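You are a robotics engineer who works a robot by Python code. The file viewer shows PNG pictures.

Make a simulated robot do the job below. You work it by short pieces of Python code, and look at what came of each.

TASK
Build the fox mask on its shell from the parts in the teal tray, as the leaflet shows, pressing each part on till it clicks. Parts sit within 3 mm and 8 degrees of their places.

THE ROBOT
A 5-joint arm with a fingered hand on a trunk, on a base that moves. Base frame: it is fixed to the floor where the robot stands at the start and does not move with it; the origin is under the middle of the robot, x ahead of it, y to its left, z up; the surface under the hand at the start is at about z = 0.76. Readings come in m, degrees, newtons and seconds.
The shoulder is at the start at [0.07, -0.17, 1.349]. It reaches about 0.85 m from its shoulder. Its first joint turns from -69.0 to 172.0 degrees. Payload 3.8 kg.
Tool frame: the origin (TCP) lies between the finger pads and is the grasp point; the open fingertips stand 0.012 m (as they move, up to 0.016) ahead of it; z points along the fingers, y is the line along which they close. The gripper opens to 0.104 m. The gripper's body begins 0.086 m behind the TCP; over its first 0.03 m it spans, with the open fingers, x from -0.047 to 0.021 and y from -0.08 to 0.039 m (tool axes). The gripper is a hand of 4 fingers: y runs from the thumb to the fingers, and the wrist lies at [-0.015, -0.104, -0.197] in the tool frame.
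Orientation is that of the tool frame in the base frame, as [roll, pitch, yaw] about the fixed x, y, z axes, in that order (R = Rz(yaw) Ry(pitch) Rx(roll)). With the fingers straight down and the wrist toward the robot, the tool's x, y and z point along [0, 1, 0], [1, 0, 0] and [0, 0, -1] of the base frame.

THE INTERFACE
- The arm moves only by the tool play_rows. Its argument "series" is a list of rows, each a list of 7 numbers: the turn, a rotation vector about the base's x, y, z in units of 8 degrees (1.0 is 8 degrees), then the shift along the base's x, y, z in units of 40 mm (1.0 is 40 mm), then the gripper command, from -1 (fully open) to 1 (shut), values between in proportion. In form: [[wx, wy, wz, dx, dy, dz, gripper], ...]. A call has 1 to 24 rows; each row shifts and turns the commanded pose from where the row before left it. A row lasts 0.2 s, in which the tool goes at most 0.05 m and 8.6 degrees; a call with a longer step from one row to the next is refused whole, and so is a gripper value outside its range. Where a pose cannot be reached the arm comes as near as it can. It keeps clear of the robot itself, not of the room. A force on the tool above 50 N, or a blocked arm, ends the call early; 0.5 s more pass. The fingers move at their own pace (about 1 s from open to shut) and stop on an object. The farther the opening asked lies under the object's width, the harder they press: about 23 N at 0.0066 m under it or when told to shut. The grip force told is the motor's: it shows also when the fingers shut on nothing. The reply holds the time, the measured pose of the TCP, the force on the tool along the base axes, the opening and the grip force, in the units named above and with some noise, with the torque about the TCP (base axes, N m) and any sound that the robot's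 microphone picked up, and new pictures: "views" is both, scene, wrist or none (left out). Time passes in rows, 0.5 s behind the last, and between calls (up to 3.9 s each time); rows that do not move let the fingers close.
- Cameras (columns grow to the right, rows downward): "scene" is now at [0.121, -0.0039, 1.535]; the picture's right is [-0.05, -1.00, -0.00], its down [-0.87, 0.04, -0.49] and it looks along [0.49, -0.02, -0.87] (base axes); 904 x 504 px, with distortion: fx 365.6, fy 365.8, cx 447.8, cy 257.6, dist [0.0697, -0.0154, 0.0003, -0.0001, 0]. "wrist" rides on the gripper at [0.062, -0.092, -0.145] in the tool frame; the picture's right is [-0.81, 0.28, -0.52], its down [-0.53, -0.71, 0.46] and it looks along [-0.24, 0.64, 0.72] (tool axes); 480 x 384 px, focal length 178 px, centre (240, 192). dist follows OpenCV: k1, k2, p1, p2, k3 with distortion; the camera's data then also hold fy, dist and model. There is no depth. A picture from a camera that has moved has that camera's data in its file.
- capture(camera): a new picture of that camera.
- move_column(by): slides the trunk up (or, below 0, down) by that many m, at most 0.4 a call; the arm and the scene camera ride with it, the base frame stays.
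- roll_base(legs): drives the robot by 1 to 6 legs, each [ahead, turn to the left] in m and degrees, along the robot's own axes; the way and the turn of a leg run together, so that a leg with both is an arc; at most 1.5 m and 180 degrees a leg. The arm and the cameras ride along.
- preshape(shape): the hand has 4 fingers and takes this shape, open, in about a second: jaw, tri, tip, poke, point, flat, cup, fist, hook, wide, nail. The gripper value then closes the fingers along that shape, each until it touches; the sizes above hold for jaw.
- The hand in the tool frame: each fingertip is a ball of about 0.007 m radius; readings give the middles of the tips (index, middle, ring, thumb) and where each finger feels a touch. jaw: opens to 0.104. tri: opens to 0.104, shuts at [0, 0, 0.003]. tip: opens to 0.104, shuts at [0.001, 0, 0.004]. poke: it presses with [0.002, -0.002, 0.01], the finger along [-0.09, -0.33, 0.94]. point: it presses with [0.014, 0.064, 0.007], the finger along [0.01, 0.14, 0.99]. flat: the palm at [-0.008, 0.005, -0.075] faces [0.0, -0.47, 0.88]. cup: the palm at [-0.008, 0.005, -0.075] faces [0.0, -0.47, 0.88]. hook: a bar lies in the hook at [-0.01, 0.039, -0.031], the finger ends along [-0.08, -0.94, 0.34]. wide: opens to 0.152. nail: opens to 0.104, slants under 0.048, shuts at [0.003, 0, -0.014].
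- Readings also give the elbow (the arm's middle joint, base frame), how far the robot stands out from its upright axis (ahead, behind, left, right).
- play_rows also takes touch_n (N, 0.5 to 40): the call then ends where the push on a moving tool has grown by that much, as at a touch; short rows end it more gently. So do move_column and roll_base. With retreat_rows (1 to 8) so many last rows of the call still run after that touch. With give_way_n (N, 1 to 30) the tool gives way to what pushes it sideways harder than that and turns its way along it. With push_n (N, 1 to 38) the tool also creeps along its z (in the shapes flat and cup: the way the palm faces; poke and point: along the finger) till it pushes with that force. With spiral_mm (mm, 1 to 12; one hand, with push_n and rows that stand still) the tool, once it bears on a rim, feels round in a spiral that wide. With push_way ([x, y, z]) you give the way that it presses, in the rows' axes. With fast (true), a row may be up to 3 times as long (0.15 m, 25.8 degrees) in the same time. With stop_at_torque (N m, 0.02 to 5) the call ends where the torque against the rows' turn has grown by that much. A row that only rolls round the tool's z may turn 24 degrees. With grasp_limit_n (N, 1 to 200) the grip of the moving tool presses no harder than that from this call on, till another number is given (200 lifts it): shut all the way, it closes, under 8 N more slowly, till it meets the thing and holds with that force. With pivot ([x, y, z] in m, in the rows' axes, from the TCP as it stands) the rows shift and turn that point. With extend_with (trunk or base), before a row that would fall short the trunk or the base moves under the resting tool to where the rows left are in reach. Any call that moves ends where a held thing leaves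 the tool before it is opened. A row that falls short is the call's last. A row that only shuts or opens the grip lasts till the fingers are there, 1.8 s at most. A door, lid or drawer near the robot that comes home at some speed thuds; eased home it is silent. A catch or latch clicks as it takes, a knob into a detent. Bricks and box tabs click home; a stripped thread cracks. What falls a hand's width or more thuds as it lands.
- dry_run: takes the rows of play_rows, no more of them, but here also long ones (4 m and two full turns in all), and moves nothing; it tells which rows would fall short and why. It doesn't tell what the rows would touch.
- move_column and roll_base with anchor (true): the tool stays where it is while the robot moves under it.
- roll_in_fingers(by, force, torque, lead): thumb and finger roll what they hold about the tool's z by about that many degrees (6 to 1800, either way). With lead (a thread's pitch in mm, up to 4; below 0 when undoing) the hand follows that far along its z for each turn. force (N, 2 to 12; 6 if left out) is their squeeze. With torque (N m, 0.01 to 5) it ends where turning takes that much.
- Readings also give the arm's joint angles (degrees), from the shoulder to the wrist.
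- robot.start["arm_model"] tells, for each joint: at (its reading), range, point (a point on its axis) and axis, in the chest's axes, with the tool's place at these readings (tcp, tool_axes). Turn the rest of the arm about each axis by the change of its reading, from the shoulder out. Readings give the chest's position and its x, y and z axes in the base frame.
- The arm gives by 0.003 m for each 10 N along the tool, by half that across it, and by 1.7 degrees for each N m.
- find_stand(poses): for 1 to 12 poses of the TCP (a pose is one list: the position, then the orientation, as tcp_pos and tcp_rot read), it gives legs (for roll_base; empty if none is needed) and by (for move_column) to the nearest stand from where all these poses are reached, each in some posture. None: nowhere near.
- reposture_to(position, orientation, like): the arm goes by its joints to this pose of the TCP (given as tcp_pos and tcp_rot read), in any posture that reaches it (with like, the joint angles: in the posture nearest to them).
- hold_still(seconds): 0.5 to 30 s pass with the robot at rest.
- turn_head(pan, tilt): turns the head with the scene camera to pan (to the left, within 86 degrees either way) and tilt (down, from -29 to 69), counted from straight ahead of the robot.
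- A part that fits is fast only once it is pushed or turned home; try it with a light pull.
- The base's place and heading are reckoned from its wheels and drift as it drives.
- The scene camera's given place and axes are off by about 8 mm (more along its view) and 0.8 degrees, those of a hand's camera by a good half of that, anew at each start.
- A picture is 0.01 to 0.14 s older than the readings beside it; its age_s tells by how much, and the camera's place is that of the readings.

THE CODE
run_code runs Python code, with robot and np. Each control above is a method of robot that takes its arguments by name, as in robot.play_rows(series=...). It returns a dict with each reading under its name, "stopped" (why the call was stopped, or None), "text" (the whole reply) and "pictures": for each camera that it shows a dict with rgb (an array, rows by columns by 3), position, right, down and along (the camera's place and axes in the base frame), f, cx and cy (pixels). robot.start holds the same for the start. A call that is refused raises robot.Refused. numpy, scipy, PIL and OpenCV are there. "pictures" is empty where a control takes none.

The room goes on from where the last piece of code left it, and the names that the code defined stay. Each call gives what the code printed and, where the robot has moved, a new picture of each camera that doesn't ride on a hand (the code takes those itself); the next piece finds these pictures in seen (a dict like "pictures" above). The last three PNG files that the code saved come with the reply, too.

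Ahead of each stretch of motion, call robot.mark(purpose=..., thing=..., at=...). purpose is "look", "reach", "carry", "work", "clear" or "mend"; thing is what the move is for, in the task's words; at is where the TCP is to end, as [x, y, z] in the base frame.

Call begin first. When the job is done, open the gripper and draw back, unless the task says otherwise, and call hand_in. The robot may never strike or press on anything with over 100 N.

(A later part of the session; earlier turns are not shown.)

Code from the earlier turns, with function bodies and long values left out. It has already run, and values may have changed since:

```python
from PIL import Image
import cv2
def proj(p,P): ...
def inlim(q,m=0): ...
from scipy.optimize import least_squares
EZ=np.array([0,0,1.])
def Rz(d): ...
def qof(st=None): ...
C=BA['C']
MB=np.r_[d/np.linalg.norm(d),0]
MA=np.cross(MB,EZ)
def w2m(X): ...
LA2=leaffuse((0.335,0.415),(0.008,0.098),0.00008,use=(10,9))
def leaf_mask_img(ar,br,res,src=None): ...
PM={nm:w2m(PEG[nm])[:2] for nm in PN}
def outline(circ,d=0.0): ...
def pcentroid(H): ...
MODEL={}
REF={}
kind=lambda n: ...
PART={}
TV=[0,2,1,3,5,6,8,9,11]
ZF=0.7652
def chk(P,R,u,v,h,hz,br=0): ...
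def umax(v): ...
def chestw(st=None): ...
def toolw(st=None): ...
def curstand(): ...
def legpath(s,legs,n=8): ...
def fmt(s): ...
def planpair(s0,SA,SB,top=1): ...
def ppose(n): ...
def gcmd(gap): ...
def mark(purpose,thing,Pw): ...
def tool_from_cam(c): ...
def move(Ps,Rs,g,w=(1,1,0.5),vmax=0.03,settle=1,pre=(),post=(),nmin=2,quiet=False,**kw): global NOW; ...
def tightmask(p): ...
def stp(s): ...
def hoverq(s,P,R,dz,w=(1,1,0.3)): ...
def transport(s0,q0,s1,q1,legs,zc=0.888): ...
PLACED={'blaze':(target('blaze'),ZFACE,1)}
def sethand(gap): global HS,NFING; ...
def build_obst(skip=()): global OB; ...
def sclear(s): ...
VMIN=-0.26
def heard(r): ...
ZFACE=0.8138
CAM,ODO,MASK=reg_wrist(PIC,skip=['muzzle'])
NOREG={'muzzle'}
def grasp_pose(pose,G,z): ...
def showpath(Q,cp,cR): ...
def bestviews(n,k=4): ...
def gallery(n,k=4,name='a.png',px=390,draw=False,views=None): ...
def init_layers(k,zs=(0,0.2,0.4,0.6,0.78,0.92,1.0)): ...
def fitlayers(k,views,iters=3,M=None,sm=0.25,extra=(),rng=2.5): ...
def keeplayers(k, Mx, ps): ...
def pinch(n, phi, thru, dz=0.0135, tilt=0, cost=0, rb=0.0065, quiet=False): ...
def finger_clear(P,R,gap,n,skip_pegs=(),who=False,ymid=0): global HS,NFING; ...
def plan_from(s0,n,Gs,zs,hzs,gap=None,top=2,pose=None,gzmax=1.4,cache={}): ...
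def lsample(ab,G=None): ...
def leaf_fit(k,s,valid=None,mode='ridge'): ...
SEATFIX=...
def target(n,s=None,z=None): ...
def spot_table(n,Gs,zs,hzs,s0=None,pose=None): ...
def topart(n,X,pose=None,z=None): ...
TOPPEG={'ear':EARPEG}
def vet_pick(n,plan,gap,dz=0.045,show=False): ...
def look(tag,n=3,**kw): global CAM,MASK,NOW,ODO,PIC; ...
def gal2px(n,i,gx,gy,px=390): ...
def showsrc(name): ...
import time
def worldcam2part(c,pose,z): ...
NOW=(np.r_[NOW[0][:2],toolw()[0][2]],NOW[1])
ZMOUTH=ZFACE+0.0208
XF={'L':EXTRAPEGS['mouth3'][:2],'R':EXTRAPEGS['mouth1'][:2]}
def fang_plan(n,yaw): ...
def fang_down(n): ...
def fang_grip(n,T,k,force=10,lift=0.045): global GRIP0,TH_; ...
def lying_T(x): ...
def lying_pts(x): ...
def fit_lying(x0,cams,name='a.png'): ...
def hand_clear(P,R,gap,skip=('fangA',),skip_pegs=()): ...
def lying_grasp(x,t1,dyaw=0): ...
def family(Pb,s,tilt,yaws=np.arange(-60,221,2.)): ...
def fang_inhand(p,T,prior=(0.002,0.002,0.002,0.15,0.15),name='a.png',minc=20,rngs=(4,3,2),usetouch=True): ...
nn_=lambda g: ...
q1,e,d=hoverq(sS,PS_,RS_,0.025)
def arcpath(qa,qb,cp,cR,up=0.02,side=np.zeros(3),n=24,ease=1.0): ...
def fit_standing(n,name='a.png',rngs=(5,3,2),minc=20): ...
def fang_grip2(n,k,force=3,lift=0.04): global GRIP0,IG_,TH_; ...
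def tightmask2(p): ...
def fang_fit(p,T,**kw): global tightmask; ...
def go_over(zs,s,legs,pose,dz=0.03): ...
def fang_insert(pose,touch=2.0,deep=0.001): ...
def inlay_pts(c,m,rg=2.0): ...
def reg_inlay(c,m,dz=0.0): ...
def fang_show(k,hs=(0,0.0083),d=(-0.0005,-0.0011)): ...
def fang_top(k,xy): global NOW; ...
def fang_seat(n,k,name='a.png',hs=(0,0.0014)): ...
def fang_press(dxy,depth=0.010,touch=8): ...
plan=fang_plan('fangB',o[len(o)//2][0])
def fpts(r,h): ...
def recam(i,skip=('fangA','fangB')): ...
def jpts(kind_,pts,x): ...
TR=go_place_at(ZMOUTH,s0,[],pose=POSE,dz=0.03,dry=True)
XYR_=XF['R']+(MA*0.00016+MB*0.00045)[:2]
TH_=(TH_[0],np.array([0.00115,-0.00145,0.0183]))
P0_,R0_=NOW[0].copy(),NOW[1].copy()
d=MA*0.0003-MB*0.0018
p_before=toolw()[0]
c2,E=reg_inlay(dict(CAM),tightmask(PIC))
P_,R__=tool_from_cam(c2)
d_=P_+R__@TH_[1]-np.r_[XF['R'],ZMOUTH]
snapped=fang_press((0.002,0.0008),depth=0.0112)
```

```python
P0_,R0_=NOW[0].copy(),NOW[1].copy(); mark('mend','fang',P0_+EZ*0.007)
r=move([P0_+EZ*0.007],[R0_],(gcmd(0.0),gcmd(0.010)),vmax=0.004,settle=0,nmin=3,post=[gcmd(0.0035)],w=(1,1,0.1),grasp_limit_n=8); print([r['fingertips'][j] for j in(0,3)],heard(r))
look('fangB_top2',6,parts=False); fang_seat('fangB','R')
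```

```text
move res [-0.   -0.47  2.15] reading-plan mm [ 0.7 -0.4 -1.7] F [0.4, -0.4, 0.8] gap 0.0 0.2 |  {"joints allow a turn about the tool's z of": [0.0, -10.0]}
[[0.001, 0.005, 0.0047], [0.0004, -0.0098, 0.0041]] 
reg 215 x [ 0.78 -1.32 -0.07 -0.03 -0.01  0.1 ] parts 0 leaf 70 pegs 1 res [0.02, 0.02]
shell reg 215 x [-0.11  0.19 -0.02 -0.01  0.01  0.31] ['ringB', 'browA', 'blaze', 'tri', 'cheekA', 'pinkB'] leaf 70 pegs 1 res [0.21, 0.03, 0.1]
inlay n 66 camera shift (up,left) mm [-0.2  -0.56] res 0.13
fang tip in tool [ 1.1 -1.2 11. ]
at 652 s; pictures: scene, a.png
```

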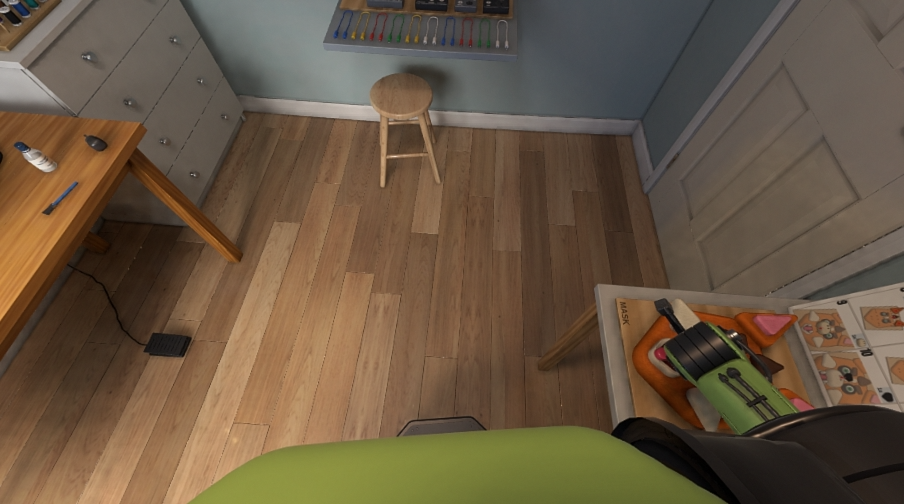

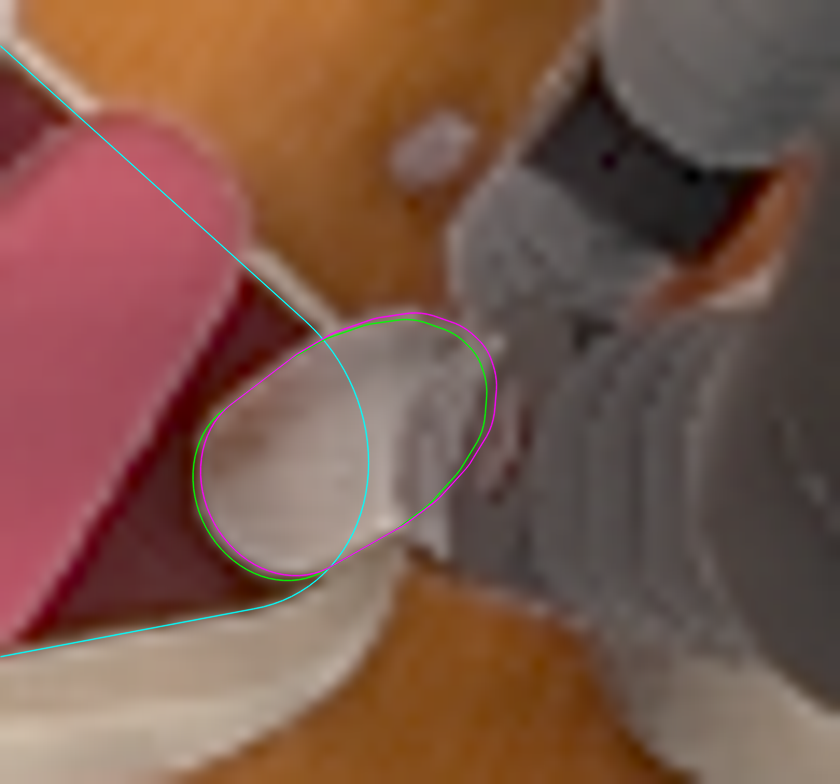

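```python
def vpress(dxy,depth,label,g=0.0035,touch=8):
    P0_,R0_=NOW[0].copy(),NOW[1].copy(); d=(R0_@np.r_[dxy,0])*[1,1,0]; z0=toolw()[0][2]; mark('work',label,P0_+d-EZ*depth*0.6)
    r=move([P0_+d-EZ*0.001,P0_+d-EZ*depth],[R0_]*2,gcmd(g),vmax=0.002,touch_n=touch,settle=1,w=(1,1,0.1)); print('went down %.1f'%((z0-toolw()[0][2])*1e3),'heard:',heard(r),[r['fingertips'][j] for j in(0,3)]); return 'snap' in heard(r) or 'click' in heard(r)
snapped=vpress((0.0002,0.0007),0.0105,'fang'); print(snapped)
look('fangB_pressed2',5,parts=False); fang_seat('fangB','R')
```

```text
move res [ 0.01  0.64 -3.23] reading-plan mm [-0.   0.3 -0.6] F [-1.1, -0.6, 3.1] gap 0.0033 0.1 |  {'touch': [None, None, None, [0.0013, -0.0047, 0.007]], "joints allow a turn about the tool's z of": [0.0, -10.0], 'heard': 'snap'}
went down 10.5 heard: snap [[0.001, 0.0091, 0.0042], [0.0003, -0.0093, 0.0035]]
True
reg 216 x [-0.57 -0.05  0.13 -0.03 -0.03  0.3 ] parts 0 leaf 78 pegs 1 res [0.02, 0.01]
shell reg 216 x [-0.04  0.2  -0.02 -0.01 -0.    0.63] ['ringB', 'browA', 'blaze', 'tri', 'cheekA', 'pinkB'] leaf 78 pegs 1 res [0.22, 0.03, 0.12]
inlay n 54 camera shift (up,left) mm [-0.29 -0.54] res 0.13
fang tip in tool [ 0.4 -1.6  0.5]
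at 654 s; pictures: scene, a.png
```

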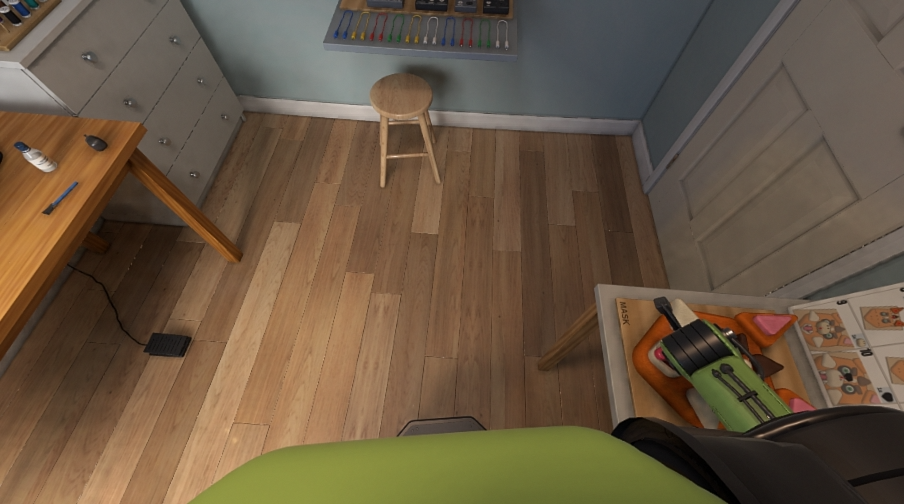

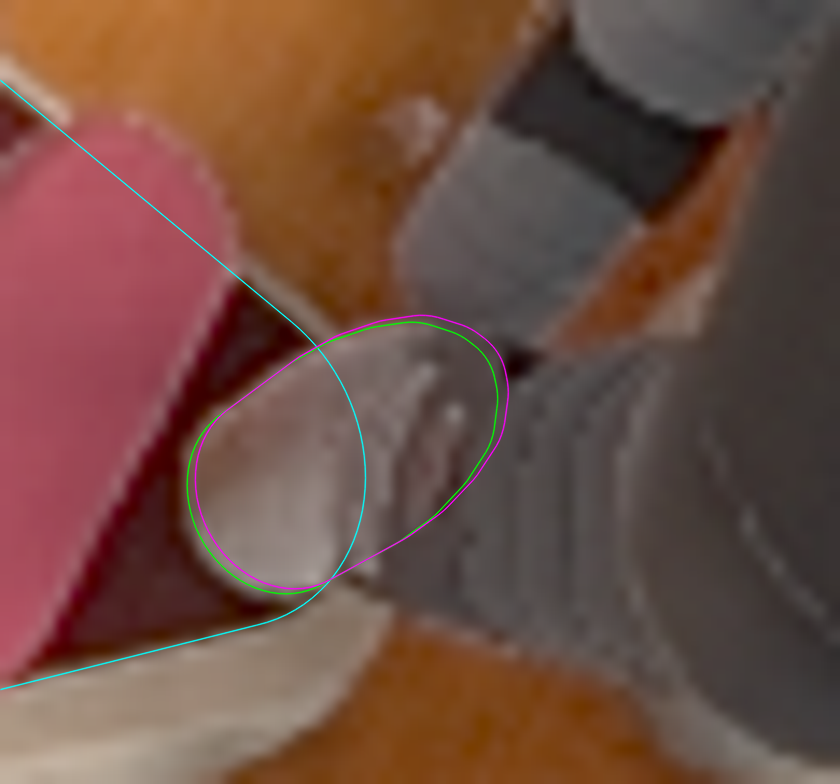

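```python
mark('clear','fang',NOW[0]+EZ*0.03); sethand(0.04)
r=move([NOW[0]+EZ*0.03],[NOW[1]],(gcmd(0.006),gcmd(0.04)),vmax=0.010,settle=0,nmin=4,w=(1,1,0.1)); print('heard:',heard(r))
look('fangB_done',6,parts=False); fang_seat('fangB','R','b.png'); CUR_SUPPORT=[]; WROT=(1,1,0.5); NOREG.discard('fangA')
print(bestviews('muzzle',8)); print({k:(np.round(v,4).tolist() if k!='L' else np.shape(v)) for k,v in MODEL['muzzle'].items()},REF['muzzle'],np.degrees(PART['muzzle']['th']))
bv=bestviews('muzzle',8); Image.fromarray(np.vstack([gallery('muzzle',4,None,views=bv[:4]),gallery('muzzle',4,None,views=bv[:4],draw=True),gallery('muzzle',4,None,views=bv[4:8],draw=True)])).save('a.png')
```

```text
move res [ 0.13 -1.95 10.84] reading-plan mm [-0.7  0.  -0.3] F [-0.2, 0.0, -0.1] gap 0.0395 0.1 |  {"joints allow a turn about the tool's z of": [0.0, -10.0]}
heard: 
reg 217 x [ 0.08  1.04 -0.02  0.02 -0.04  0.22] parts 0 leaf 46 pegs 1 res [0.04, 0.03]
shell reg 217 x [ 0.06  0.32 -0.04  0.04 -0.02  0.44] ['ringB', 'browA', 'blaze', 'cheekA', 'pinkB'] leaf 46 pegs 1 res [0.23, 0.03, 0.19]
inlay n 50 camera shift (up,left) mm [-0.24 -0.56] res 0.14
fang tip in tool [ 0.2 -3.1 31.2]
[(np.float64(69.29734206065648), 150), (np.float64(65.8060440881202), 125), (np.float64(62.307539735168945), 99), (np.float64(52.963562537569565), 15), (np.float64(46.12697641331285), 2), (np.float64(44.53235786543394), 3), (np.float64(43.910602317056835), 169), (np.float64(42.50878957691702), 17)]
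{'c': [[-0.0011, 0.0185, 0.0272], [-0.0011, -0.0185, 0.0272], [0.0138, 0.0, 0.0184]], 'h': 0.0516, 'rt': 0.0207, 'rz': 0.029, 'rb': 0.0005} [-0.0598 -0.    ] 135.15643432432583
at 656 s; pictures: scene, b.png, a.png
```

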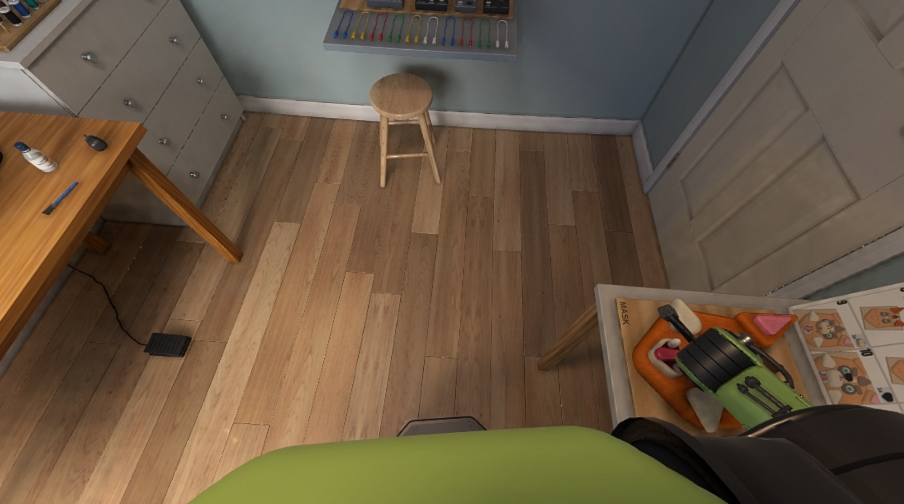

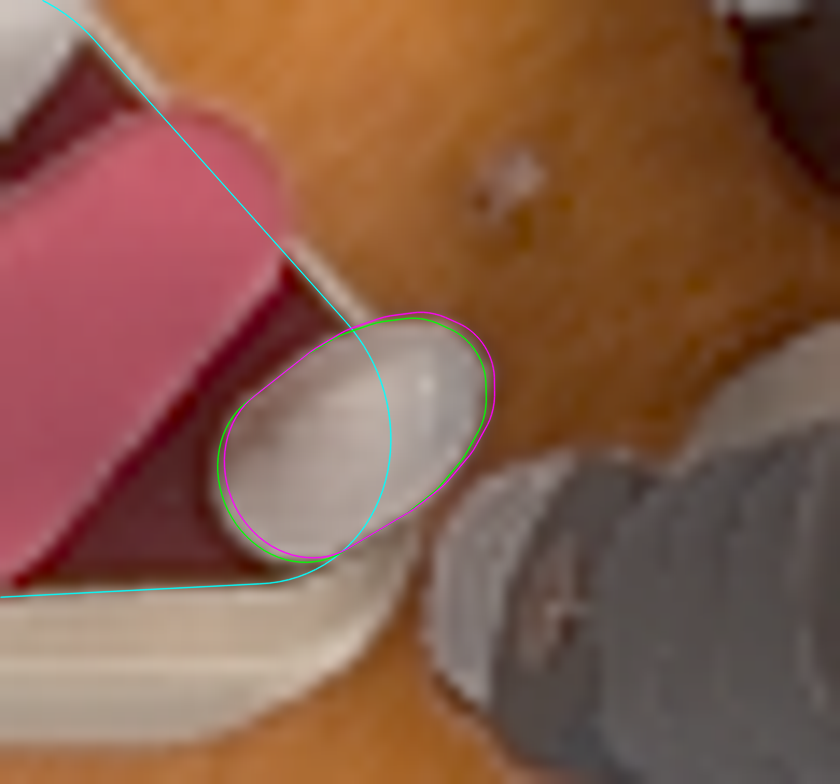

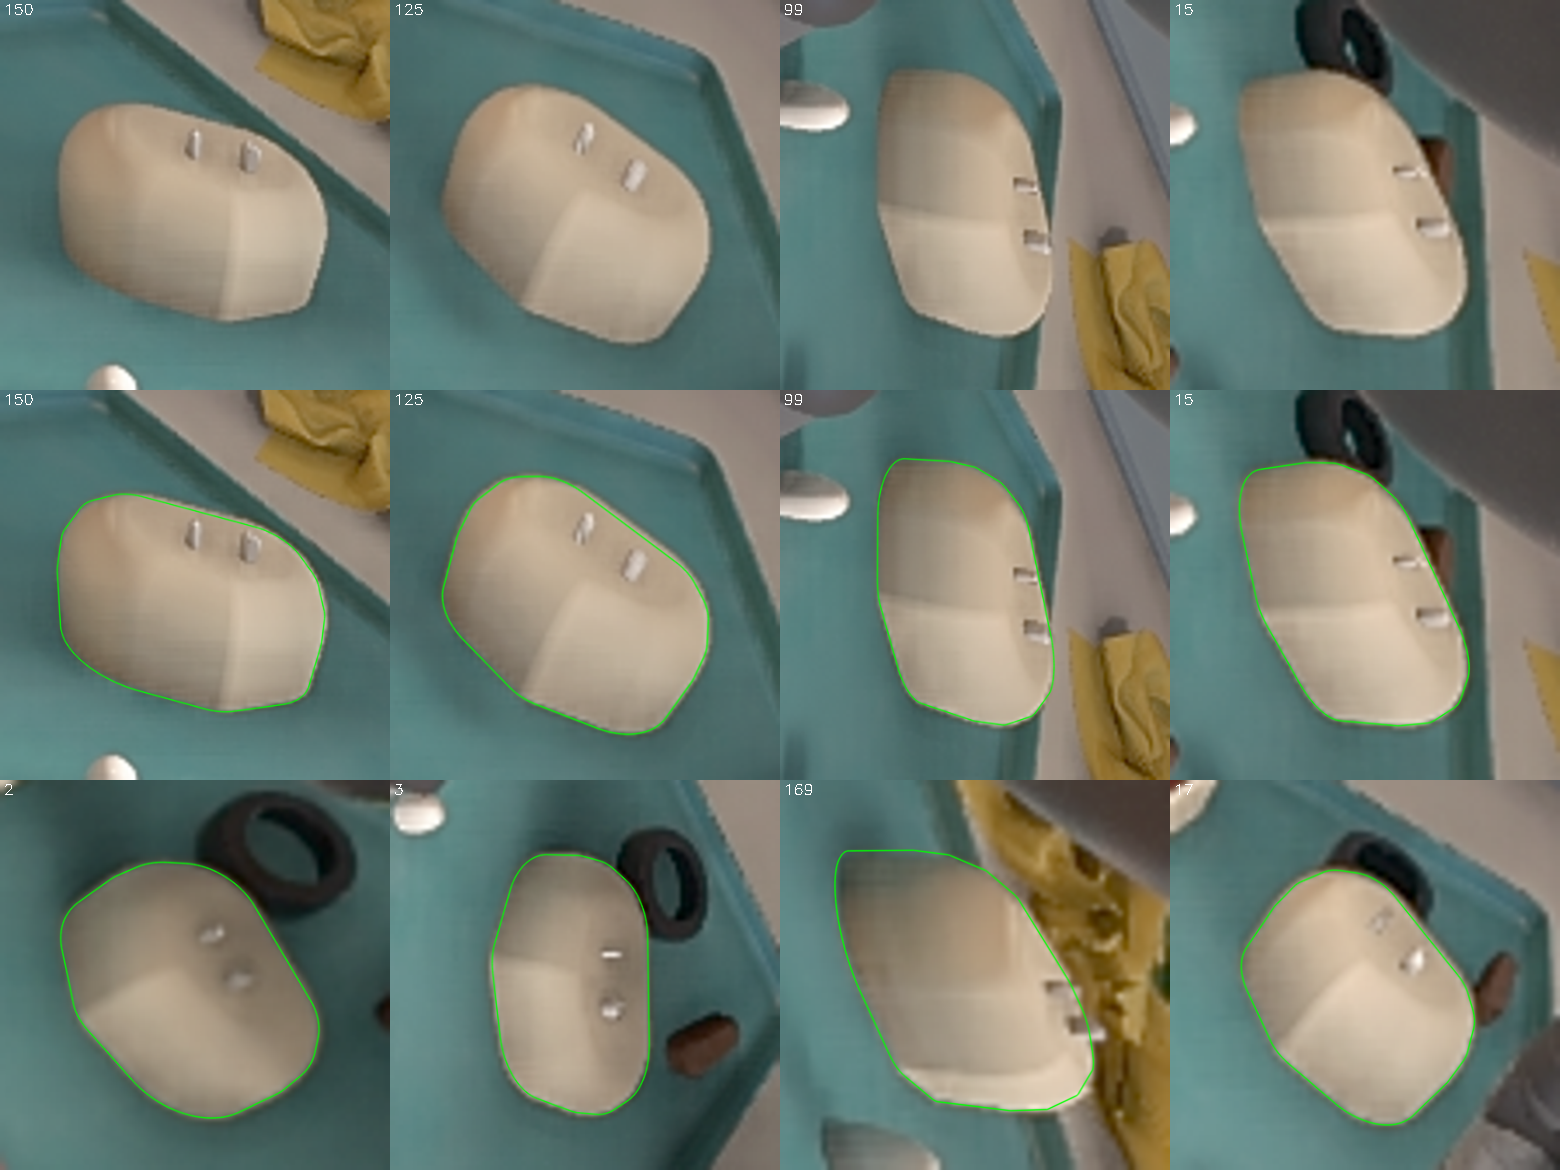

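```python
obs_={150:[(195,145),(251,158)],125:[(195,137),(244,176)],99:[(246,185),(257,241)],15:[(237,173),(263,228)],2:[(211,154),(238,197)],3:[(221,175),(222,228)]}
MPZ=[]
for j in range(2):
    s_=least_squares(lambda X:np.concatenate([proj(C[i],X*1e-3)-gal2px('muzzle',i,*o[j]) for i,o in obs_.items()]),np.r_[np.array(ppose('muzzle')[:2])*1e3,815.],loss='soft_l1',f_scale=0.4)
    MPZ.append(s_.x*1e-3); print(j,(topart('muzzle',s_.x*1e-3)*1e3).round(1),np.abs(s_.fun).round(1))
Mz=dict(MODEL['muzzle']); Mz['c']=np.array([[-0.0011,0.0185,0.0272],[-0.0011,-0.0185,0.0272],[0.027,0,0.006]]); keep_=MODEL['muzzle']; MODEL['muzzle']=dict(Mz,h=0.047,rt=0.012,rz=0.025)
try: M0=init_layers('muzzle',(0,0.2,0.4,0.55,0.7,0.83,0.93,1.0))
finally: MODEL['muzzle']=keep_
Mm,psm=fitlayers('muzzle',TV,M=M0,iters=4)
```

```text
0 [ 7.  -8.4 54. ] [0.4 0.  0.3 0.7 0.  0.2 0.4 0.1 0.  0.1 0.9 0.1]
1 [ 7.2  9.5 54.1] [0.7 0.2 0.3 0.1 0.1 0.1 0.2 0.1 0.2 0.4 0.6 0.3]
muzzle h 49.6 err 0.245 17 {'muzzle': [0.82, -1.2, 0.99]}
  z 0.0 [[0.9, 19.6, 25.8], [0.9, -19.6, 25.8], [24.7, 0.0, 8.8]]
  z 9.9 [[1.5, 18.0, 27.6], [1.5, -18.0, 27.6], [24.6, 0.0, 9.6]]
  z 19.8 [[1.5, 18.4, 27.2], [1.5, -18.4, 27.2], [24.4, 0.0, 10.3]]
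  z 27.3 [[1.6, 18.6, 26.9], [1.6, -18.6, 26.9], [24.2, 0.0, 10.8]]
  z 34.7 [[1.6, 18.7, 25.5], [1.6, -18.7, 25.5], [23.8, 0.0, 10.4]]
  z 41.2 [[1.9, 18.3, 23.2], [1.9, -18.3, 23.2], [23.4, 0.0, 8.6]]
  z 46.1 [[2.4, 16.7, 21.0], [2.4, -16.7, 21.0], [23.5, 0.0, 5.6]]
  z 49.6 [[1.2, 13.9, 17.1], [1.2, -13.9, 17.1], [23.9, 0.0, 2.7]]
at 656 s; pictures: none, as the robot has not moved
```

```python
keeplayers('muzzle',Mm,psm); print(MODEL['muzzle']['c']*1e3); TOPPEG['muzzle']=[topart('muzzle',X) for X in MPZ]; print(np.array(TOPPEG['muzzle'])*1e3); NOREG.discard('muzzle'); build_obst()
print('centroid',pcentroid(outline(MODEL['muzzle']['c']))*1e3,'pegs rel REF',[(np.array(PM[k])-REF['muzzle']-[-0.0018,0])*1e3 for k in('muzL','muzR')])
for phi in(-90,-98,-105,-112,90,97):
    for dz in(0.030,0.033):
        G=pinch('muzzle',phi,(0.0,0),dz=dz,tilt=0,quiet=dz>0.031)
        print('   dz',dz,[ '%d:%.1f %s'%(h_*1e3,*(lambda a:(a[0]*1e3,a[1]+'#%d'%a[2]))(finger_clear(*grasp_pose(target('muzzle'),G,ZFACE+h_),G['w']+g_,'muzzle',('muzL','muzR'),who=True))) for h_,g_ in((0,-0.004),(0.0014,-0.004),(0.0014,0.005),(0.004,0.005))],'pick %.1f'%(finger_clear(*grasp_pose(ppose('muzzle'),G,ZF),0.104,'muzzle')*1e3))
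```

```text
gauge [-2.54  0.  ] 0.0 [1.28 0.51]
[[ -1.068   18.0317  27.6163]
 [ -1.0678 -18.0331  27.6152]
 [ 21.7838  -0.      10.6582]]
[[ 5.7803 -8.8366 54.0328]
 [ 6.2563  9.0748 54.1229]]
centroid [-0.1542  0.0001] pegs rel REF [array([-1.0623, 19.7595]), array([ -1.0623, -19.7595])]
muzzle phi -90 width 91.3 contact angles [-0.  0.] centroid off the line -0.2
   dz 0.03 ['0:-0.2 cheekB#0', '1:0.8 cheekB#0', '1:-2.4 cheekB#0', '4:-0.2 cheekB#0'] pick 38.7
   dz 0.033 ['0:1.9 cheekB#0', '1:2.9 cheekB#0', '1:0.1 cheekB#0', '4:2.4 cheekB#0'] pick 40.5
muzzle phi -98 width 90.7 contact angles [-3.  7.] centroid off the line -0.2
   dz 0.03 ['0:0.9 cheekA#1', '1:1.9 cheekA#1', '1:-0.9 cheekA#1', '4:0.9 cheekB#0'] pick 44.2
   dz 0.033 ['0:3.0 cheekA#1', '1:4.0 cheekA#1', '1:1.2 cheekB#0', '4:3.3 cheekB#0'] pick 45.8
muzzle phi -105 width 89.4 contact angles [-7. 11.] centroid off the line -0.1
   dz 0.03 ['0:3.1 cheekB#0', '1:4.1 cheekB#0', '1:1.2 cheekB#0', '4:3.1 cheekB#0'] pick 49.8
   dz 0.033 ['0:5.2 cheekB#0', '1:6.2 cheekB#0', '1:3.4 cheekB#0', '4:5.2 cheekB#0'] pick 51.3
muzzle phi -112 width 87.3 contact angles [-8. 12.] centroid off the line -0.1
   dz 0.03 ['0:6.3 cheekB#0', '1:7.0 cheekB#0', '1:4.1 cheekB#0', '4:5.9 cheekB#0'] pick 56.1
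   dz 0.033 ['0:7.9 cheekB#0', '1:8.9 cheekB#0', '1:6.2 cheekB#0', '4:8.1 cheekB#0'] pick 57.5
muzzle phi 90 width 91.3 contact angles [0. 0.] centroid off the line 0.2
   dz 0.03 ['0:-0.3 cheekA#0', '1:0.7 cheekA#0', '1:-2.5 cheekA#0', '4:-0.2 cheekA#0'] pick 43.2
   dz 0.033 ['0:1.8 cheekA#0', '1:2.8 cheekA#0', '1:0.1 cheekA#0', '4:2.4 cheekA#0'] pick 44.6
muzzle phi 97 width 90.9 contact angles [ 1. -4.] centroid off the line 0.2
   dz 0.03 ['0:0.3 cheekA#0', '1:1.3 cheekA#0', '1:-1.8 cheekA#0', '4:0.1 cheekA#0'] pick 39.4
   dz 0.033 ['0:2.4 cheekA#0', '1:3.4 cheekA#0', '1:0.5 cheekA#0', '4:2.7 cheekA#0'] pick 40.5
at 656 s; pictures: none, as the robot has not moved
```

```python
Gs_=[pinch('muzzle',phi,(0.0,0),dz=0.031,tilt=t,quiet=True) for phi,ts in[(-90,(-10,-5,0,5)),(-100,(-10,-5,0,5)),(93,(-15,-8,0))] for t in ts]
spot_table('muzzle',Gs_,ZFACE,(1.30,1.36,1.40,1.44,1.48))
```

```text
muzzle -90 -10
    pick  hz 1.30 h 38 gz 4.6 cl 32 q4 35
    place hz 1.36 h 56 gz 0.8 cl 47 q4 -109
muzzle -90 -5
    pick  hz 1.30 h 46 gz 4.7 cl 31 q4 51 | hz 1.30 h 52 gz 6.6 cl 31 q4 59
    place 
muzzle -90 0
    pick  
    place hz 1.40 h 62 gz 0.7 cl 46 q4 -104
muzzle -90 5
    pick  
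    place hz 1.40 h 64 gz 0.6 cl 43 q4 -107 | hz 1.44 h 67 gz 2.1 cl 42 q4 -92
muzzle -100 -10
    pick  hz 1.30 h 33 gz 4.4 cl 32 q4 22
    place 
muzzle -100 -5
    pick  hz 1.30 h 37 gz 4.5 cl 31 q4 32
    place hz 1.36 h 54 gz 1.0 cl 48 q4 -106
muzzle -100 0
    pick  hz 1.30 h 46 gz 4.6 cl 31 q4 48
    place 
muzzle -100 5
    pick  
    place hz 1.40 h 61 gz 1.0 cl 43 q4 -102
muzzle 93 -15
    pick  
    place hz 1.30 h 72 gz 7.4 cl 47 q4 -28 | hz 1.36 h 78 gz 1.6 cl 47 q4 -23 | hz 1.40 h 81 gz 1.0 cl 47 q4 -19 | hz 1.44 h 84 gz 0.7 cl 47 q4 -13 | hz 1.48 h 86 gz 0.5 cl 47 q4 -7
muzzle 93 -8
    pick  
    place hz 1.36 h 79 gz 2.9 cl 48 q4 -14 | hz 1.40 h 84 gz 1.7 cl 48 q4 -9 | hz 1.44 h 88 gz 1.2 cl 48 q4 -3 | hz 1.48 h 92 gz 1.0 cl 48 q4 4
muzzle 93 0
    pick  hz 1.30 h 18 gz 1.0 cl 30 q4 -98
    place hz 1.36 h 80 gz 4.1 cl 48 q4 -2 | hz 1.40 h 86 gz 2.5 cl 48 q4 3 | hz 1.44 h 92 gz 1.8 cl 48 q4 10 | hz 1.48 h 98 gz 1.6 cl 48 q4 19
at 656 s; pictures: none, as the robot has not moved
```

```python
t0_=time.time(); Gs_=[pinch('muzzle',phi,(0.0,0),dz=0.031,tilt=t,quiet=True) for phi,ts in[(-100,(-4,2)),(-106,(0,5)),(97,(-8,0))] for t in ts]
out_=plan_from(curstand(),'muzzle',Gs_,ZFACE,(1.30,1.36,1.42),gap=0.104,top=8,gzmax=1.8); print(time.time()-t0_, VMIN)
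```

```text
no pick muzzle 97 -8
   no pick muzzle 97 0
muzzle 2.43 phi -106 tilt 0 
   pick  u 0.010 v -0.097 h 70 hz 1.42 gz 1.19 gxy 1.55 q [-38.  48.  51.   8.  77.] [[-0.34, -10.15]] 
   place u -0.150 v 0.666 h 28 hz 1.42 gz 0.93 gxy 1.54 q [ 23.  28.  44. -97. 134.] [[0.58, 39.01], [0.24, -81.01]]
muzzle 2.44 phi -100 tilt -4 
   pick  u 0.010 v -0.101 h 70 hz 1.42 gz 1.16 gxy 1.53 q [-38.  48.  52.   7.  70.] [[-0.34, -10.15]] 
   place u -0.150 v 0.629 h 31 hz 1.42 gz 0.97 gxy 1.63 q [ 25.  28.  41. -97. 129.] [[0.56, 39.01], [0.23, -78.01]]
muzzle 2.56 phi -100 tilt 2 
   pick  u 0.010 v -0.122 h 76 hz 1.42 gz 1.73 gxy 1.97 q [-38.  47.  41.  20.  77.] [[-0.27, -8.99], [-0.09, 4.84]] 
   place u -0.150 v 0.494 h 43 hz 1.42 gz 1.11 gxy 1.89 q [ 28.  27.  35. -96. 141.] [[0.41, 33.01], [0.25, -66.01]]
muzzle 2.59 phi -106 tilt 5 
   pick  u 0.010 v -0.099 h 73 hz 1.42 gz 1.68 gxy 1.91 q [-37.  47.  42.  19.  82.] [[-0.17, -5.99], [-0.17, -1.16]] 
   place u -0.150 v 0.643 h 31 hz 1.42 gz 0.86 gxy 1.39 q [ 19.  28.  50. -98. 140.] [[0.57, 33.01], [0.22, -75.01]]
17.2324960231781 -0.26
at 656 s; pictures: none, as the robot has not moved
```

```python
def stands_wide(P,R,hz,us,hs,vs=np.arange(-0.26,0.7,0.02),gzmax=1.6,marg=4,hov=0.035):
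    U,H,V=np.meshgrid(us,hs,vs,indexing='ij'); q,e=chk(P,R,U,V,H,hz); k=(e[...,1:]*e[...,:-1]<0)&inlim(q[...,1:,:],-3)&(np.abs(e[...,1:])<0.2)
    u=U[...,1:][k];h=H[...,1:][k];v1=V[...,1:][k];v0=v1-0.02; e0=e[...,:-1][k]
    if not len(u): return []
    for it in range(10):
        vm=(v0+v1)/2; em=chk(P,R,u,vm,h,hz)[1]; s=em*e0>0; v0=np.where(s,vm,v0); v1=np.where(s,v1,vm)
    v=(v0+v1)/2; q,e=chk(P,R,u,v,h,hz); G=np.stack([np.degrees(chk(P+0.002*d,R,u,v,h,hz)[1]-e)*5 for d in np.eye(3)],-1); gz=np.abs(G[:,2]); gxy=np.linalg.norm(G[:,:2],axis=1); qd=np.degrees(q)
    ok=inlim(q,marg)&(qd[:,2]>22)&(qd[:,1]>0)&(gz<gzmax)&(gxy<3)&(u<=umax(v))&(np.abs(e)<0.002)
    return [dict(u=u[i],v=v[i],h=h[i],q=q[i],gz=gz[i],gxy=gxy[i],hz=hz) for i in np.nonzero(ok)[0]]
for phi,t in((-92,0),(-98,0),(-98,-5),(-104,0)):
    G=pinch('muzzle',phi,(0.0,0),dz=0.031,tilt=t,quiet=True); sethand(0.1); print('phi',phi,'tilt',t)
    for hz in(1.38,1.42):
        S=stands_wide(*grasp_pose(target('muzzle'),G,ZFACE),hz,np.array([-0.09,-0.05,-0.01,0.03]),np.arange(30,100,4.)); S.sort(key=lambda s:s['v'])
        for s in S[:2]+S[len(S)//3:len(S)//3+1]: print('   place',fmt(s),'cl %.0f'%(sclear(s)*1e3))
        S=stands_wide(*grasp_pose(ppose('muzzle'),G,ZF),hz,np.array([-0.03,0.01]),np.arange(30,110,4.),gzmax=2.2); S.sort(key=lambda s:-s['v'])
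        for s in S[:2]: print('   pick ',fmt(s),'cl %.0f'%(sclear(s)*1e3))
```

```text
phi -92 tilt 0
   place u -0.010 v 0.220 h 62 hz 1.38 gz 0.77 gxy 1.77 q [  40.   20.   31. -106.  154.] cl 47
   place u -0.050 v 0.272 h 58 hz 1.38 gz 0.63 gxy 1.50 q [  35.   22.   38. -108.  149.] cl 47
   place u -0.050 v 0.272 h 58 hz 1.38 gz 0.63 gxy 1.50 q [  35.   22.   38. -108.  149.] cl 47
   pick  u 0.010 v -0.068 h 66 hz 1.38 gz 2.11 gxy 1.91 q [-46.  55.  57.  18.  72.] cl 31
   pick  u 0.010 v -0.118 h 70 hz 1.38 gz 1.95 gxy 1.89 q [-45.  55.  57.  14.  75.] cl 31
   place u 0.030 v 0.229 h 62 hz 1.42 gz 0.74 gxy 1.37 q [  36.   16.   30. -103.  158.] cl 47
   place u 0.030 v 0.280 h 58 hz 1.42 gz 0.37 gxy 0.85 q [  25.   15.   50. -111.  157.] cl 47
   place u -0.050 v 0.387 h 50 hz 1.42 gz 0.51 gxy 1.05 q [  20.   20.   55. -109.  147.] cl 47
phi -98 tilt 0
   place u -0.050 v 0.293 h 54 hz 1.38 gz 0.55 gxy 1.35 q [  36.   20.   38. -109.  153.] cl 47
   place u -0.090 v 0.353 h 50 hz 1.38 gz 0.57 gxy 1.38 q [  33.   22.   42. -109.  148.] cl 47
   place u -0.050 v 0.293 h 54 hz 1.38 gz 0.55 gxy 1.35 q [  36.   20.   38. -109.  153.] cl 47
   pick  u 0.010 v 0.026 h 58 hz 1.38 gz 2.20 gxy 1.93 q [-46.  55.  56.  20.  70.] cl 31
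   pick  u 0.010 v -0.042 h 62 hz 1.38 gz 1.93 gxy 1.80 q [-46.  56.  60.  13.  74.] cl 31
   place u 0.030 v 0.244 h 58 hz 1.42 gz 0.69 gxy 1.29 q [  38.   14.   28. -103.  162.] cl 47
   place u -0.010 v 0.300 h 54 hz 1.42 gz 0.53 gxy 1.04 q [  32.   16.   39. -106.  157.] cl 47
   place u -0.090 v 0.376 h 50 hz 1.42 gz 0.97 gxy 1.74 q [  33.   22.   33. -100.  148.] cl 47
   pick  u 0.010 v -0.044 h 70 hz 1.42 gz 1.94 gxy 2.03 q [-39.  47.  40.  24.  70.] cl 31
   pick  u 0.010 v -0.105 h 74 hz 1.42 gz 1.66 gxy 1.87 q [-38.  47.  43.  19.  74.] cl 31
phi -98 tilt -5
   place u -0.050 v 0.311 h 50 hz 1.38 gz 0.57 gxy 1.37 q [  39.   18.   34. -109.  148.] cl 48
   place u -0.090 v 0.377 h 46 hz 1.38 gz 0.56 gxy 1.38 q [  35.   21.   39. -109.  143.] cl 48
   place u -0.050 v 0.311 h 50 hz 1.38 gz 0.57 gxy 1.37 q [  39.   18.   34. -109.  148.] cl 48
   pick  u 0.010 v 0.042 h 54 hz 1.38 gz 1.94 gxy 1.78 q [-46.  56.  62.  12.  65.] cl 31
   pick  u 0.010 v -0.020 h 58 hz 1.38 gz 1.67 gxy 1.69 q [-45.  56.  66.   5.  68.] cl 31
   place u -0.010 v 0.315 h 50 hz 1.42 gz 0.54 gxy 1.05 q [  35.   14.   34. -105.  152.] cl 48
   place u -0.050 v 0.378 h 46 hz 1.42 gz 0.54 gxy 1.08 q [  30.   17.   40. -106.  146.] cl 48
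   place u -0.090 v 0.402 h 46 hz 1.42 gz 1.06 gxy 1.92 q [  35.   21.   29. -100.  142.] cl 48
   pick  u 0.010 v 0.023 h 62 hz 1.42 gz 1.72 gxy 1.79 q [-40.  47.  45.  20.  62.] cl 31
   pick  u 0.010 v -0.050 h 66 hz 1.42 gz 1.35 gxy 1.58 q [-39.  48.  51.  12.  65.] cl 31
phi -104 tilt 0
   place u 0.030 v 0.237 h 54 hz 1.38 gz 0.34 gxy 0.85 q [  40.   11.   34. -111.  166.] cl 47
   place u -0.050 v 0.312 h 50 hz 1.38 gz 0.50 gxy 1.23 q [  37.   17.   36. -110.  157.] cl 47
   place u -0.050 v 0.312 h 50 hz 1.38 gz 0.50 gxy 1.23 q [  37.   17.   36. -110.  157.] cl 47
   pick  u 0.010 v 0.063 h 54 hz 1.38 gz 2.10 gxy 1.89 q [-46.  55.  57.  17.  72.] cl 31
   pick  u 0.010 v -0.010 h 58 hz 1.38 gz 1.78 gxy 1.74 q [-45.  56.  63.   9.  76.] cl 31
   place u -0.010 v 0.317 h 50 hz 1.42 gz 0.47 gxy 0.94 q [  33.   14.   37. -106.  160.] cl 47
   place u -0.050 v 0.380 h 46 hz 1.42 gz 0.50 gxy 1.01 q [  29.   17.   43. -107.  155.] cl 47
   place u -0.090 v 0.400 h 46 hz 1.42 gz 0.92 gxy 1.67 q [  34.   21.   32. -101.  151.] cl 47
   pick  u 0.010 v -0.032 h 66 hz 1.42 gz 1.55 gxy 1.71 q [-39.  48.  47.  16.  73.] cl 31
   pick  u 0.010 v -0.089 h 70 hz 1.42 gz 1.32 gxy 1.62 q [-38.  48.  49.  11.  76.] cl 31
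at 656 s; pictures: none, as the robot has not moved
```

```python
t0_=time.time(); res_all=[]; s0=curstand(); print(fmt(dict(s0,gz=0,gxy=0)))
for phi,t in((-101,-4),(-101,-8),(-101,0)):
    G=pinch('muzzle',phi,(-0.001,0),dz=0.0315,tilt=t,quiet=t!=0); sethand(0.104)
    for hz in(1.40,1.42):
        SA=stands_wide(*grasp_pose(ppose('muzzle'),G,ZF),hz,np.arange(-0.09,0.016,0.015),np.arange(40,90,2.),gzmax=1.9,marg=8)
        SB=stands_wide(*grasp_pose(target('muzzle'),G,ZFACE),hz,np.arange(-0.11,0.05,0.015),np.arange(36,75,2.),gzmax=1.3,marg=8.5)
        SA=[s for s in SA if sclear(s)>0.026]; SB=[s for s in SB if sclear(s)>0.026]
        if SA and SB:
            for c,a,b,l1,l2 in planpair(s0,SA,SB,1): res_all.append((c,G,a,b,l1,l2))
res_all.sort(key=lambda a:a[0])
for c,G,a,b,l1,l2 in res_all: print(round(c,2),'phi',G['phi'],'tilt',G['tilt'],'\n   pick ',fmt(a),np.round(l1,2).tolist(),'\n   place',fmt(b),np.round(l2,2).tolist())
print(time.time()-t0_)
```

```text
u -0.011 v 0.239 h 80 hz 1.40 gz 0.00 gxy 0.00 q [-36.  49. 113. -78. 107.]
muzzle phi -101 width 90.3 contact angles [-4.  8.] centroid off the line 0.8
1.68 phi -101 tilt 0 
   pick  u 0.000 v -0.070 h 68 hz 1.40 gz 1.66 gxy 1.80 q [-42.  51.  51.  15.  76.] [[-0.31, -12.15]] 
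   place u 0.025 v 0.241 h 56 hz 1.40 gz 0.52 gxy 1.10 q [  39.   13.   31. -106.  163.] [[0.19, 3.01], [0.12, -15.01]]
1.68 phi -101 tilt -8 
   pick  u -0.015 v 0.011 h 60 hz 1.40 gz 1.49 gxy 1.75 q [-40.  52.  52.  11.  65.] [[-0.23, -20.15]] 
   place u 0.010 v 0.282 h 48 hz 1.40 gz 0.63 gxy 1.33 q [  43.   10.   24. -105.  154.] [[0.16, 18.01], [0.11, -30.01]]
1.76 phi -101 tilt -4 
   pick  u 0.000 v -0.059 h 68 hz 1.42 gz 1.39 gxy 1.69 q [-38.  48.  47.  13.  69.] [[-0.3, -12.15]] 
   place u 0.040 v 0.264 h 52 hz 1.42 gz 0.48 gxy 0.92 q [  39.   10.   28. -104.  161.] [[0.19, 0.01], [0.13, -16.01]]
1.76 phi -101 tilt -4 
   pick  u 0.000 v -0.095 h 68 hz 1.40 gz 1.27 gxy 1.60 q [-41.  52.  57.   5.  74.] [[-0.34, -12.15]] 
   place u 0.010 v 0.263 h 52 hz 1.40 gz 0.66 gxy 1.37 q [  42.   12.   26. -105.  158.] [[0.19, 12.01], [0.17, -28.01]]
1.76 phi -101 tilt -8 
   pick  u 0.000 v -0.091 h 68 hz 1.42 gz 0.92 gxy 1.46 q [-36.  49.  54.   2.  67.] [[-0.33, -12.15]] 
   place u 0.040 v 0.281 h 48 hz 1.42 gz 0.43 gxy 0.83 q [  40.    8.   26. -104.  157.] [[0.23, 3.01], [0.15, -23.01]]
1.97 phi -101 tilt 0 
   pick  u 0.015 v -0.110 h 72 hz 1.42 gz 1.37 gxy 1.64 q [-39.  48.  49.  12.  75.] [[-0.35, -8.15]] 
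   place u -0.005 v 0.284 h 54 hz 1.42 gz 0.70 gxy 1.31 q [  37.   15.   30. -103.  160.] [[0.25, 12.01], [0.15, -30.01]]
3.4392523765563965
at 656 s; pictures: none, as the robot has not moved
```

```python
leaf_fit('muzzle',1); leaf_fit('muzzle',1,valid=lambda P:P[:,0]>-0.086); leaf_fit('cheek',1); leaf_fit('cheek',-1); print(SEATFIX['cheek'],[ (n,(w2m(np.r_[PLACED[n][0][:2],0])[:2]*[1,PLACED[n][2]]-REF[kind(n)])*1e3) for n in('cheekA','cheekB','mouth','blaze','ringA','ringB')])
res=0.00015; ar=(-0.10,-0.015); br=(-0.06,0.06); im=leaf_mask_img(ar,br,res).astype(np.uint8); im2=im.copy()
f_=lambda ab:np.round(np.c_[(br[1]-ab[:,1])/res,(ar[1]-ab[:,0])/res]).astype(np.int32)
for k in('muzzle','nose'): cv2.polylines(im2,[f_((outline(MODEL[k]['c'])+REF[k]))],True,(0,255,0),1)
for L in TOPPEG['muzzle']: cv2.circle(im2,tuple(f_((L[:2]+REF['muzzle'])[None])[0].tolist()),16,(255,255,0),1)
Image.fromarray(np.hstack([im,im2])).save('a.png')
b_=np.linspace(-0.012,0.012,7)
for nm,a_ in(('bottom',np.arange(-0.096,-0.078,0.001)),('top',np.arange(-0.036,-0.020,0.001))):
    bb=b_ if nm=='bottom' else np.array([0.]); print(nm,[(int(round(a*1e3)),int(lsample(np.stack([0*bb+a,bb],-1),LA2[...,1].astype(float)).mean())) for a in a_])
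```

```text
muzzle 1 shift up,left -0.95 -0.54  turn -0.69  line offset 0.15  n 195/248  sd 0.56
muzzle 1 shift up,left -1.07 -0.55  turn -0.66  line offset 0.24  n 185/188  sd 0.46
cheek 1 shift up,left -0.92 -0.88  turn -0.95  line offset 0.85  n 213/213  sd 0.55
cheek -1 shift up,left -0.85 0.31  turn 1.10  line offset 0.57  n 199/213  sd 0.31
(-0.0019, -0.0006, 0) [('cheekA', array([-2.1728, -0.592 ])), ('cheekB', array([-1.5151, -0.3674])), ('mouth', array([-1.4897, -0.2536])), ('blaze', array([-0.,  0.])), ('ringA', array([ 0.0799, -0.1341])), ('ringB', array([-0.0799,  0.1341]))]
bottom [(-96, 32), (-95, 29), (-94, 28), (-93, 30), (-92, 36), (-91, 46), (-90, 57), (-89, 65), (-88, 69), (-87, 70), (-86, 78), (-85, 98), (-84, 127), (-83, 156), (-82, 176), (-81, 184), (-80, 183), (-79, 180)]
top [(-36, 174), (-35, 167), (-34, 157), (-33, 143), (-32, 125), (-31, 103), (-30, 84), (-29, 70), (-28, 63), (-27, 64), (-26, 69), (-25, 76), (-24, 81), (-23, 83), (-22, 83), (-21, 80)]
at 656 s; pictures: a.png
```

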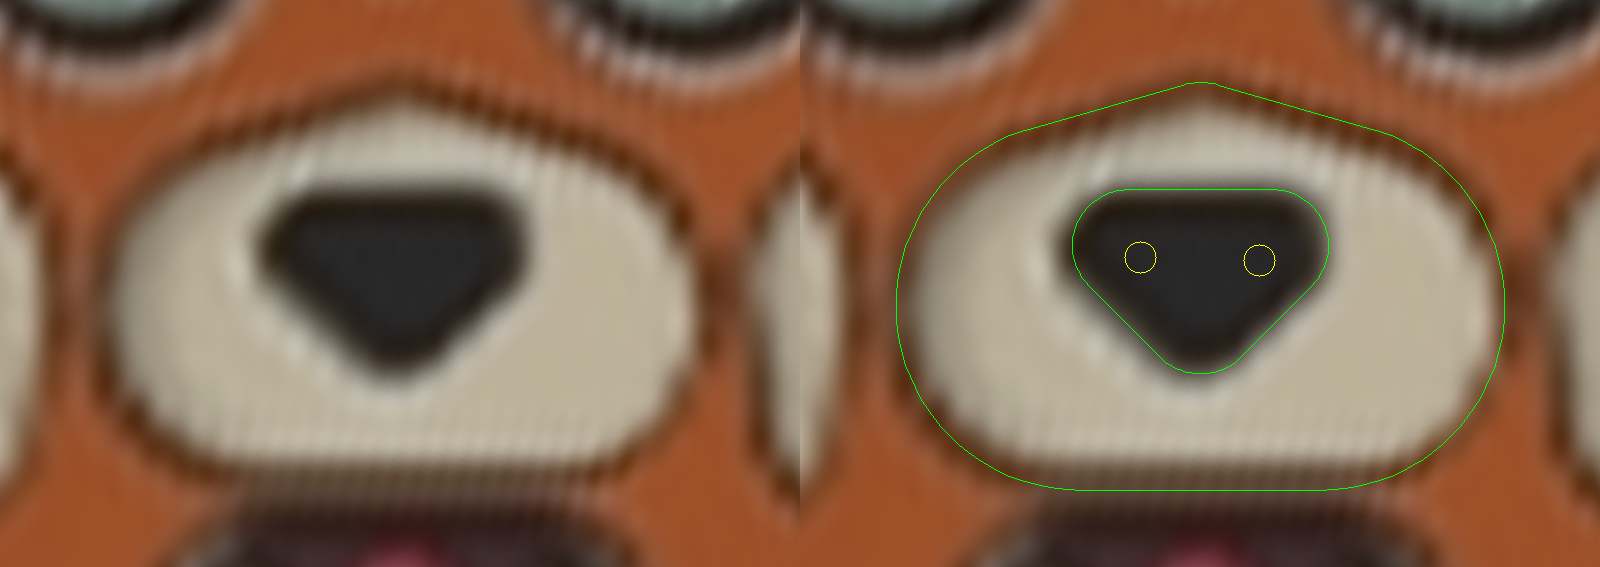

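```python
SEATFIX['muzzle']=(-0.0017,0,0); sethand(0.104)
for c,G,a,b,l1,l2 in res_all[:5]:
    P,R=grasp_pose(target('muzzle'),G,ZFACE); print(G['tilt'],fmt(b))
    for dz in(0.012,0.025,0.04,0.06):
        q,e,d=hoverq(b,P,R,dz); print('     ',dz,np.round([e@MA,e@MB,e[2]],1),np.degrees(q).round(),'%.1f'%(d*1e3))
plan=res_all[0]; print(vet_pick('muzzle',plan,0.104,dz=0.045))
c,G,a,b,l1,l2=plan; P,R=grasp_pose(ppose('muzzle'),G,ZF); q1=hoverq(a,P,R,0.045)[0]; TR=transport(curstand(),qof(),a,q1,l1)
if TR['A']: showpath([qof()]+list(TR['A']),*chestw())
if TR['B']: showpath([TR['qc']]+list(TR['B']),*stp(a))
print(legpath(curstand(),l1)[::4].round(3)); showsrc('sweepclear'); showsrc('legpath')
```

```text
0 u 0.025 v 0.241 h 56 hz 1.40 gz 0.52 gxy 1.10 q [  39.   13.   31. -106.  163.]
      0.012 [-0.1 -0.1  0.8] [  37.   13.   37. -111.  163.] 0.0
      0.025 [-0.2 -0.1  1.3] [  36.   13.   43. -115.  162.] 0.0
      0.04 [-5.3  1.2 -3.5] [  43.   13.   30. -115.  165.] 0.0
      0.06 [-8.9  2.6 -6.9] [  50.   14.   19. -115.  167.] 0.0
-8 u 0.010 v 0.282 h 48 hz 1.40 gz 0.63 gxy 1.33 q [  43.   10.   24. -105.  154.]
      0.012 [-0.1 -0.1  0.8] [  40.   11.   32. -110.  154.] 0.0
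      0.025 [-0.2 -0.1  1.4] [  38.   11.   39. -115.  153.] 0.0
      0.04 [-4.3  2.  -1.6] [  44.   11.   28. -115.  155.] 0.0
      0.06 [-7.7  3.9 -4.1] [  51.   11.   18. -115.  156.] 0.0
-4 u 0.040 v 0.264 h 52 hz 1.42 gz 0.48 gxy 0.92 q [  39.   10.   28. -104.  161.]
      0.012 [-0.1 -0.1  0.7] [  36.   10.   36. -109.  160.] 0.0
      0.025 [-0.1 -0.1  1.2] [  34.   10.   42. -113.  160.] 0.0
      0.04 [-4.2  1.2 -1.5] [  39.   10.   34. -115.  162.] 0.0
      0.06 [-8.9  3.2 -4.6] [  47.   10.   22. -115.  163.] 0.0
-4 u 0.010 v 0.263 h 52 hz 1.40 gz 0.66 gxy 1.37 q [  42.   12.   26. -105.  158.]
      0.012 [-0.1 -0.1  0.9] [  39.   12.   34. -110.  158.] 0.0
      0.025 [-0.2 -0.1  1.5] [  37.   13.   40. -114.  157.] 0.0
      0.04 [-4.3  1.5 -1.9] [  43.   13.   30. -115.  159.] 0.0
      0.06 [-7.9  3.2 -5.2] [  50.   13.   19. -115.  161.] 0.0
-8 u 0.040 v 0.281 h 48 hz 1.42 gz 0.43 gxy 0.83 q [  40.    8.   26. -104.  157.]
      0.012 [-0.1 -0.1  0.6] [  37.    8.   34. -109.  157.] 0.0
      0.025 [-0.1 -0.1  1. ] [  35.    8.   41. -113.  156.] 0.0
      0.04 [-4.3  1.8 -1.1] [  41.    8.   32. -115.  157.] 0.0
      0.06 [-8.6  4.  -3.4] [  48.    8.   20. -115.  159.] 0.0
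no transport 18
Traceback (most recent call last):
  File "code336", line 6, in <module>
    plan=res_all[0]; print(vet_pick('muzzle',plan,0.104,dz=0.045))
                           ~~~~~~~~^^^^^^^^^^^^^^^^^^^^^^^^^^^^^^
  File "code198", line 2, in vet_pick
    c_,G,a,b,l1,l2=plan; s0=curstand(); sethand(gap); build_obst(); P,R=grasp_pose(ppose(n),G,ZF); q1=hoverq(a,P,R,dz)[0]; TR=transport(s0,qof(),a,q1,l1); showtr(TR); hz=TR['hzc']; L=[]
                                                                                                                                                           ~~~~~~^^^^
  File "code54", line 59, in showtr
    def showtr(T): print('carry q',np.degrees(T['qc']).round(),'sweep',T['sw'],'knots',len(T['A']),len(T['B']),'len',np.degrees(T['L']).round(),'legs',np.round(T['legs'],2).tolist(),'|',fmt(T['s1']))
                                              ~^^^^^^
TypeError: 'NoneType' object is not subscriptable
at 656 s; pictures: none, as the robot has not moved
```

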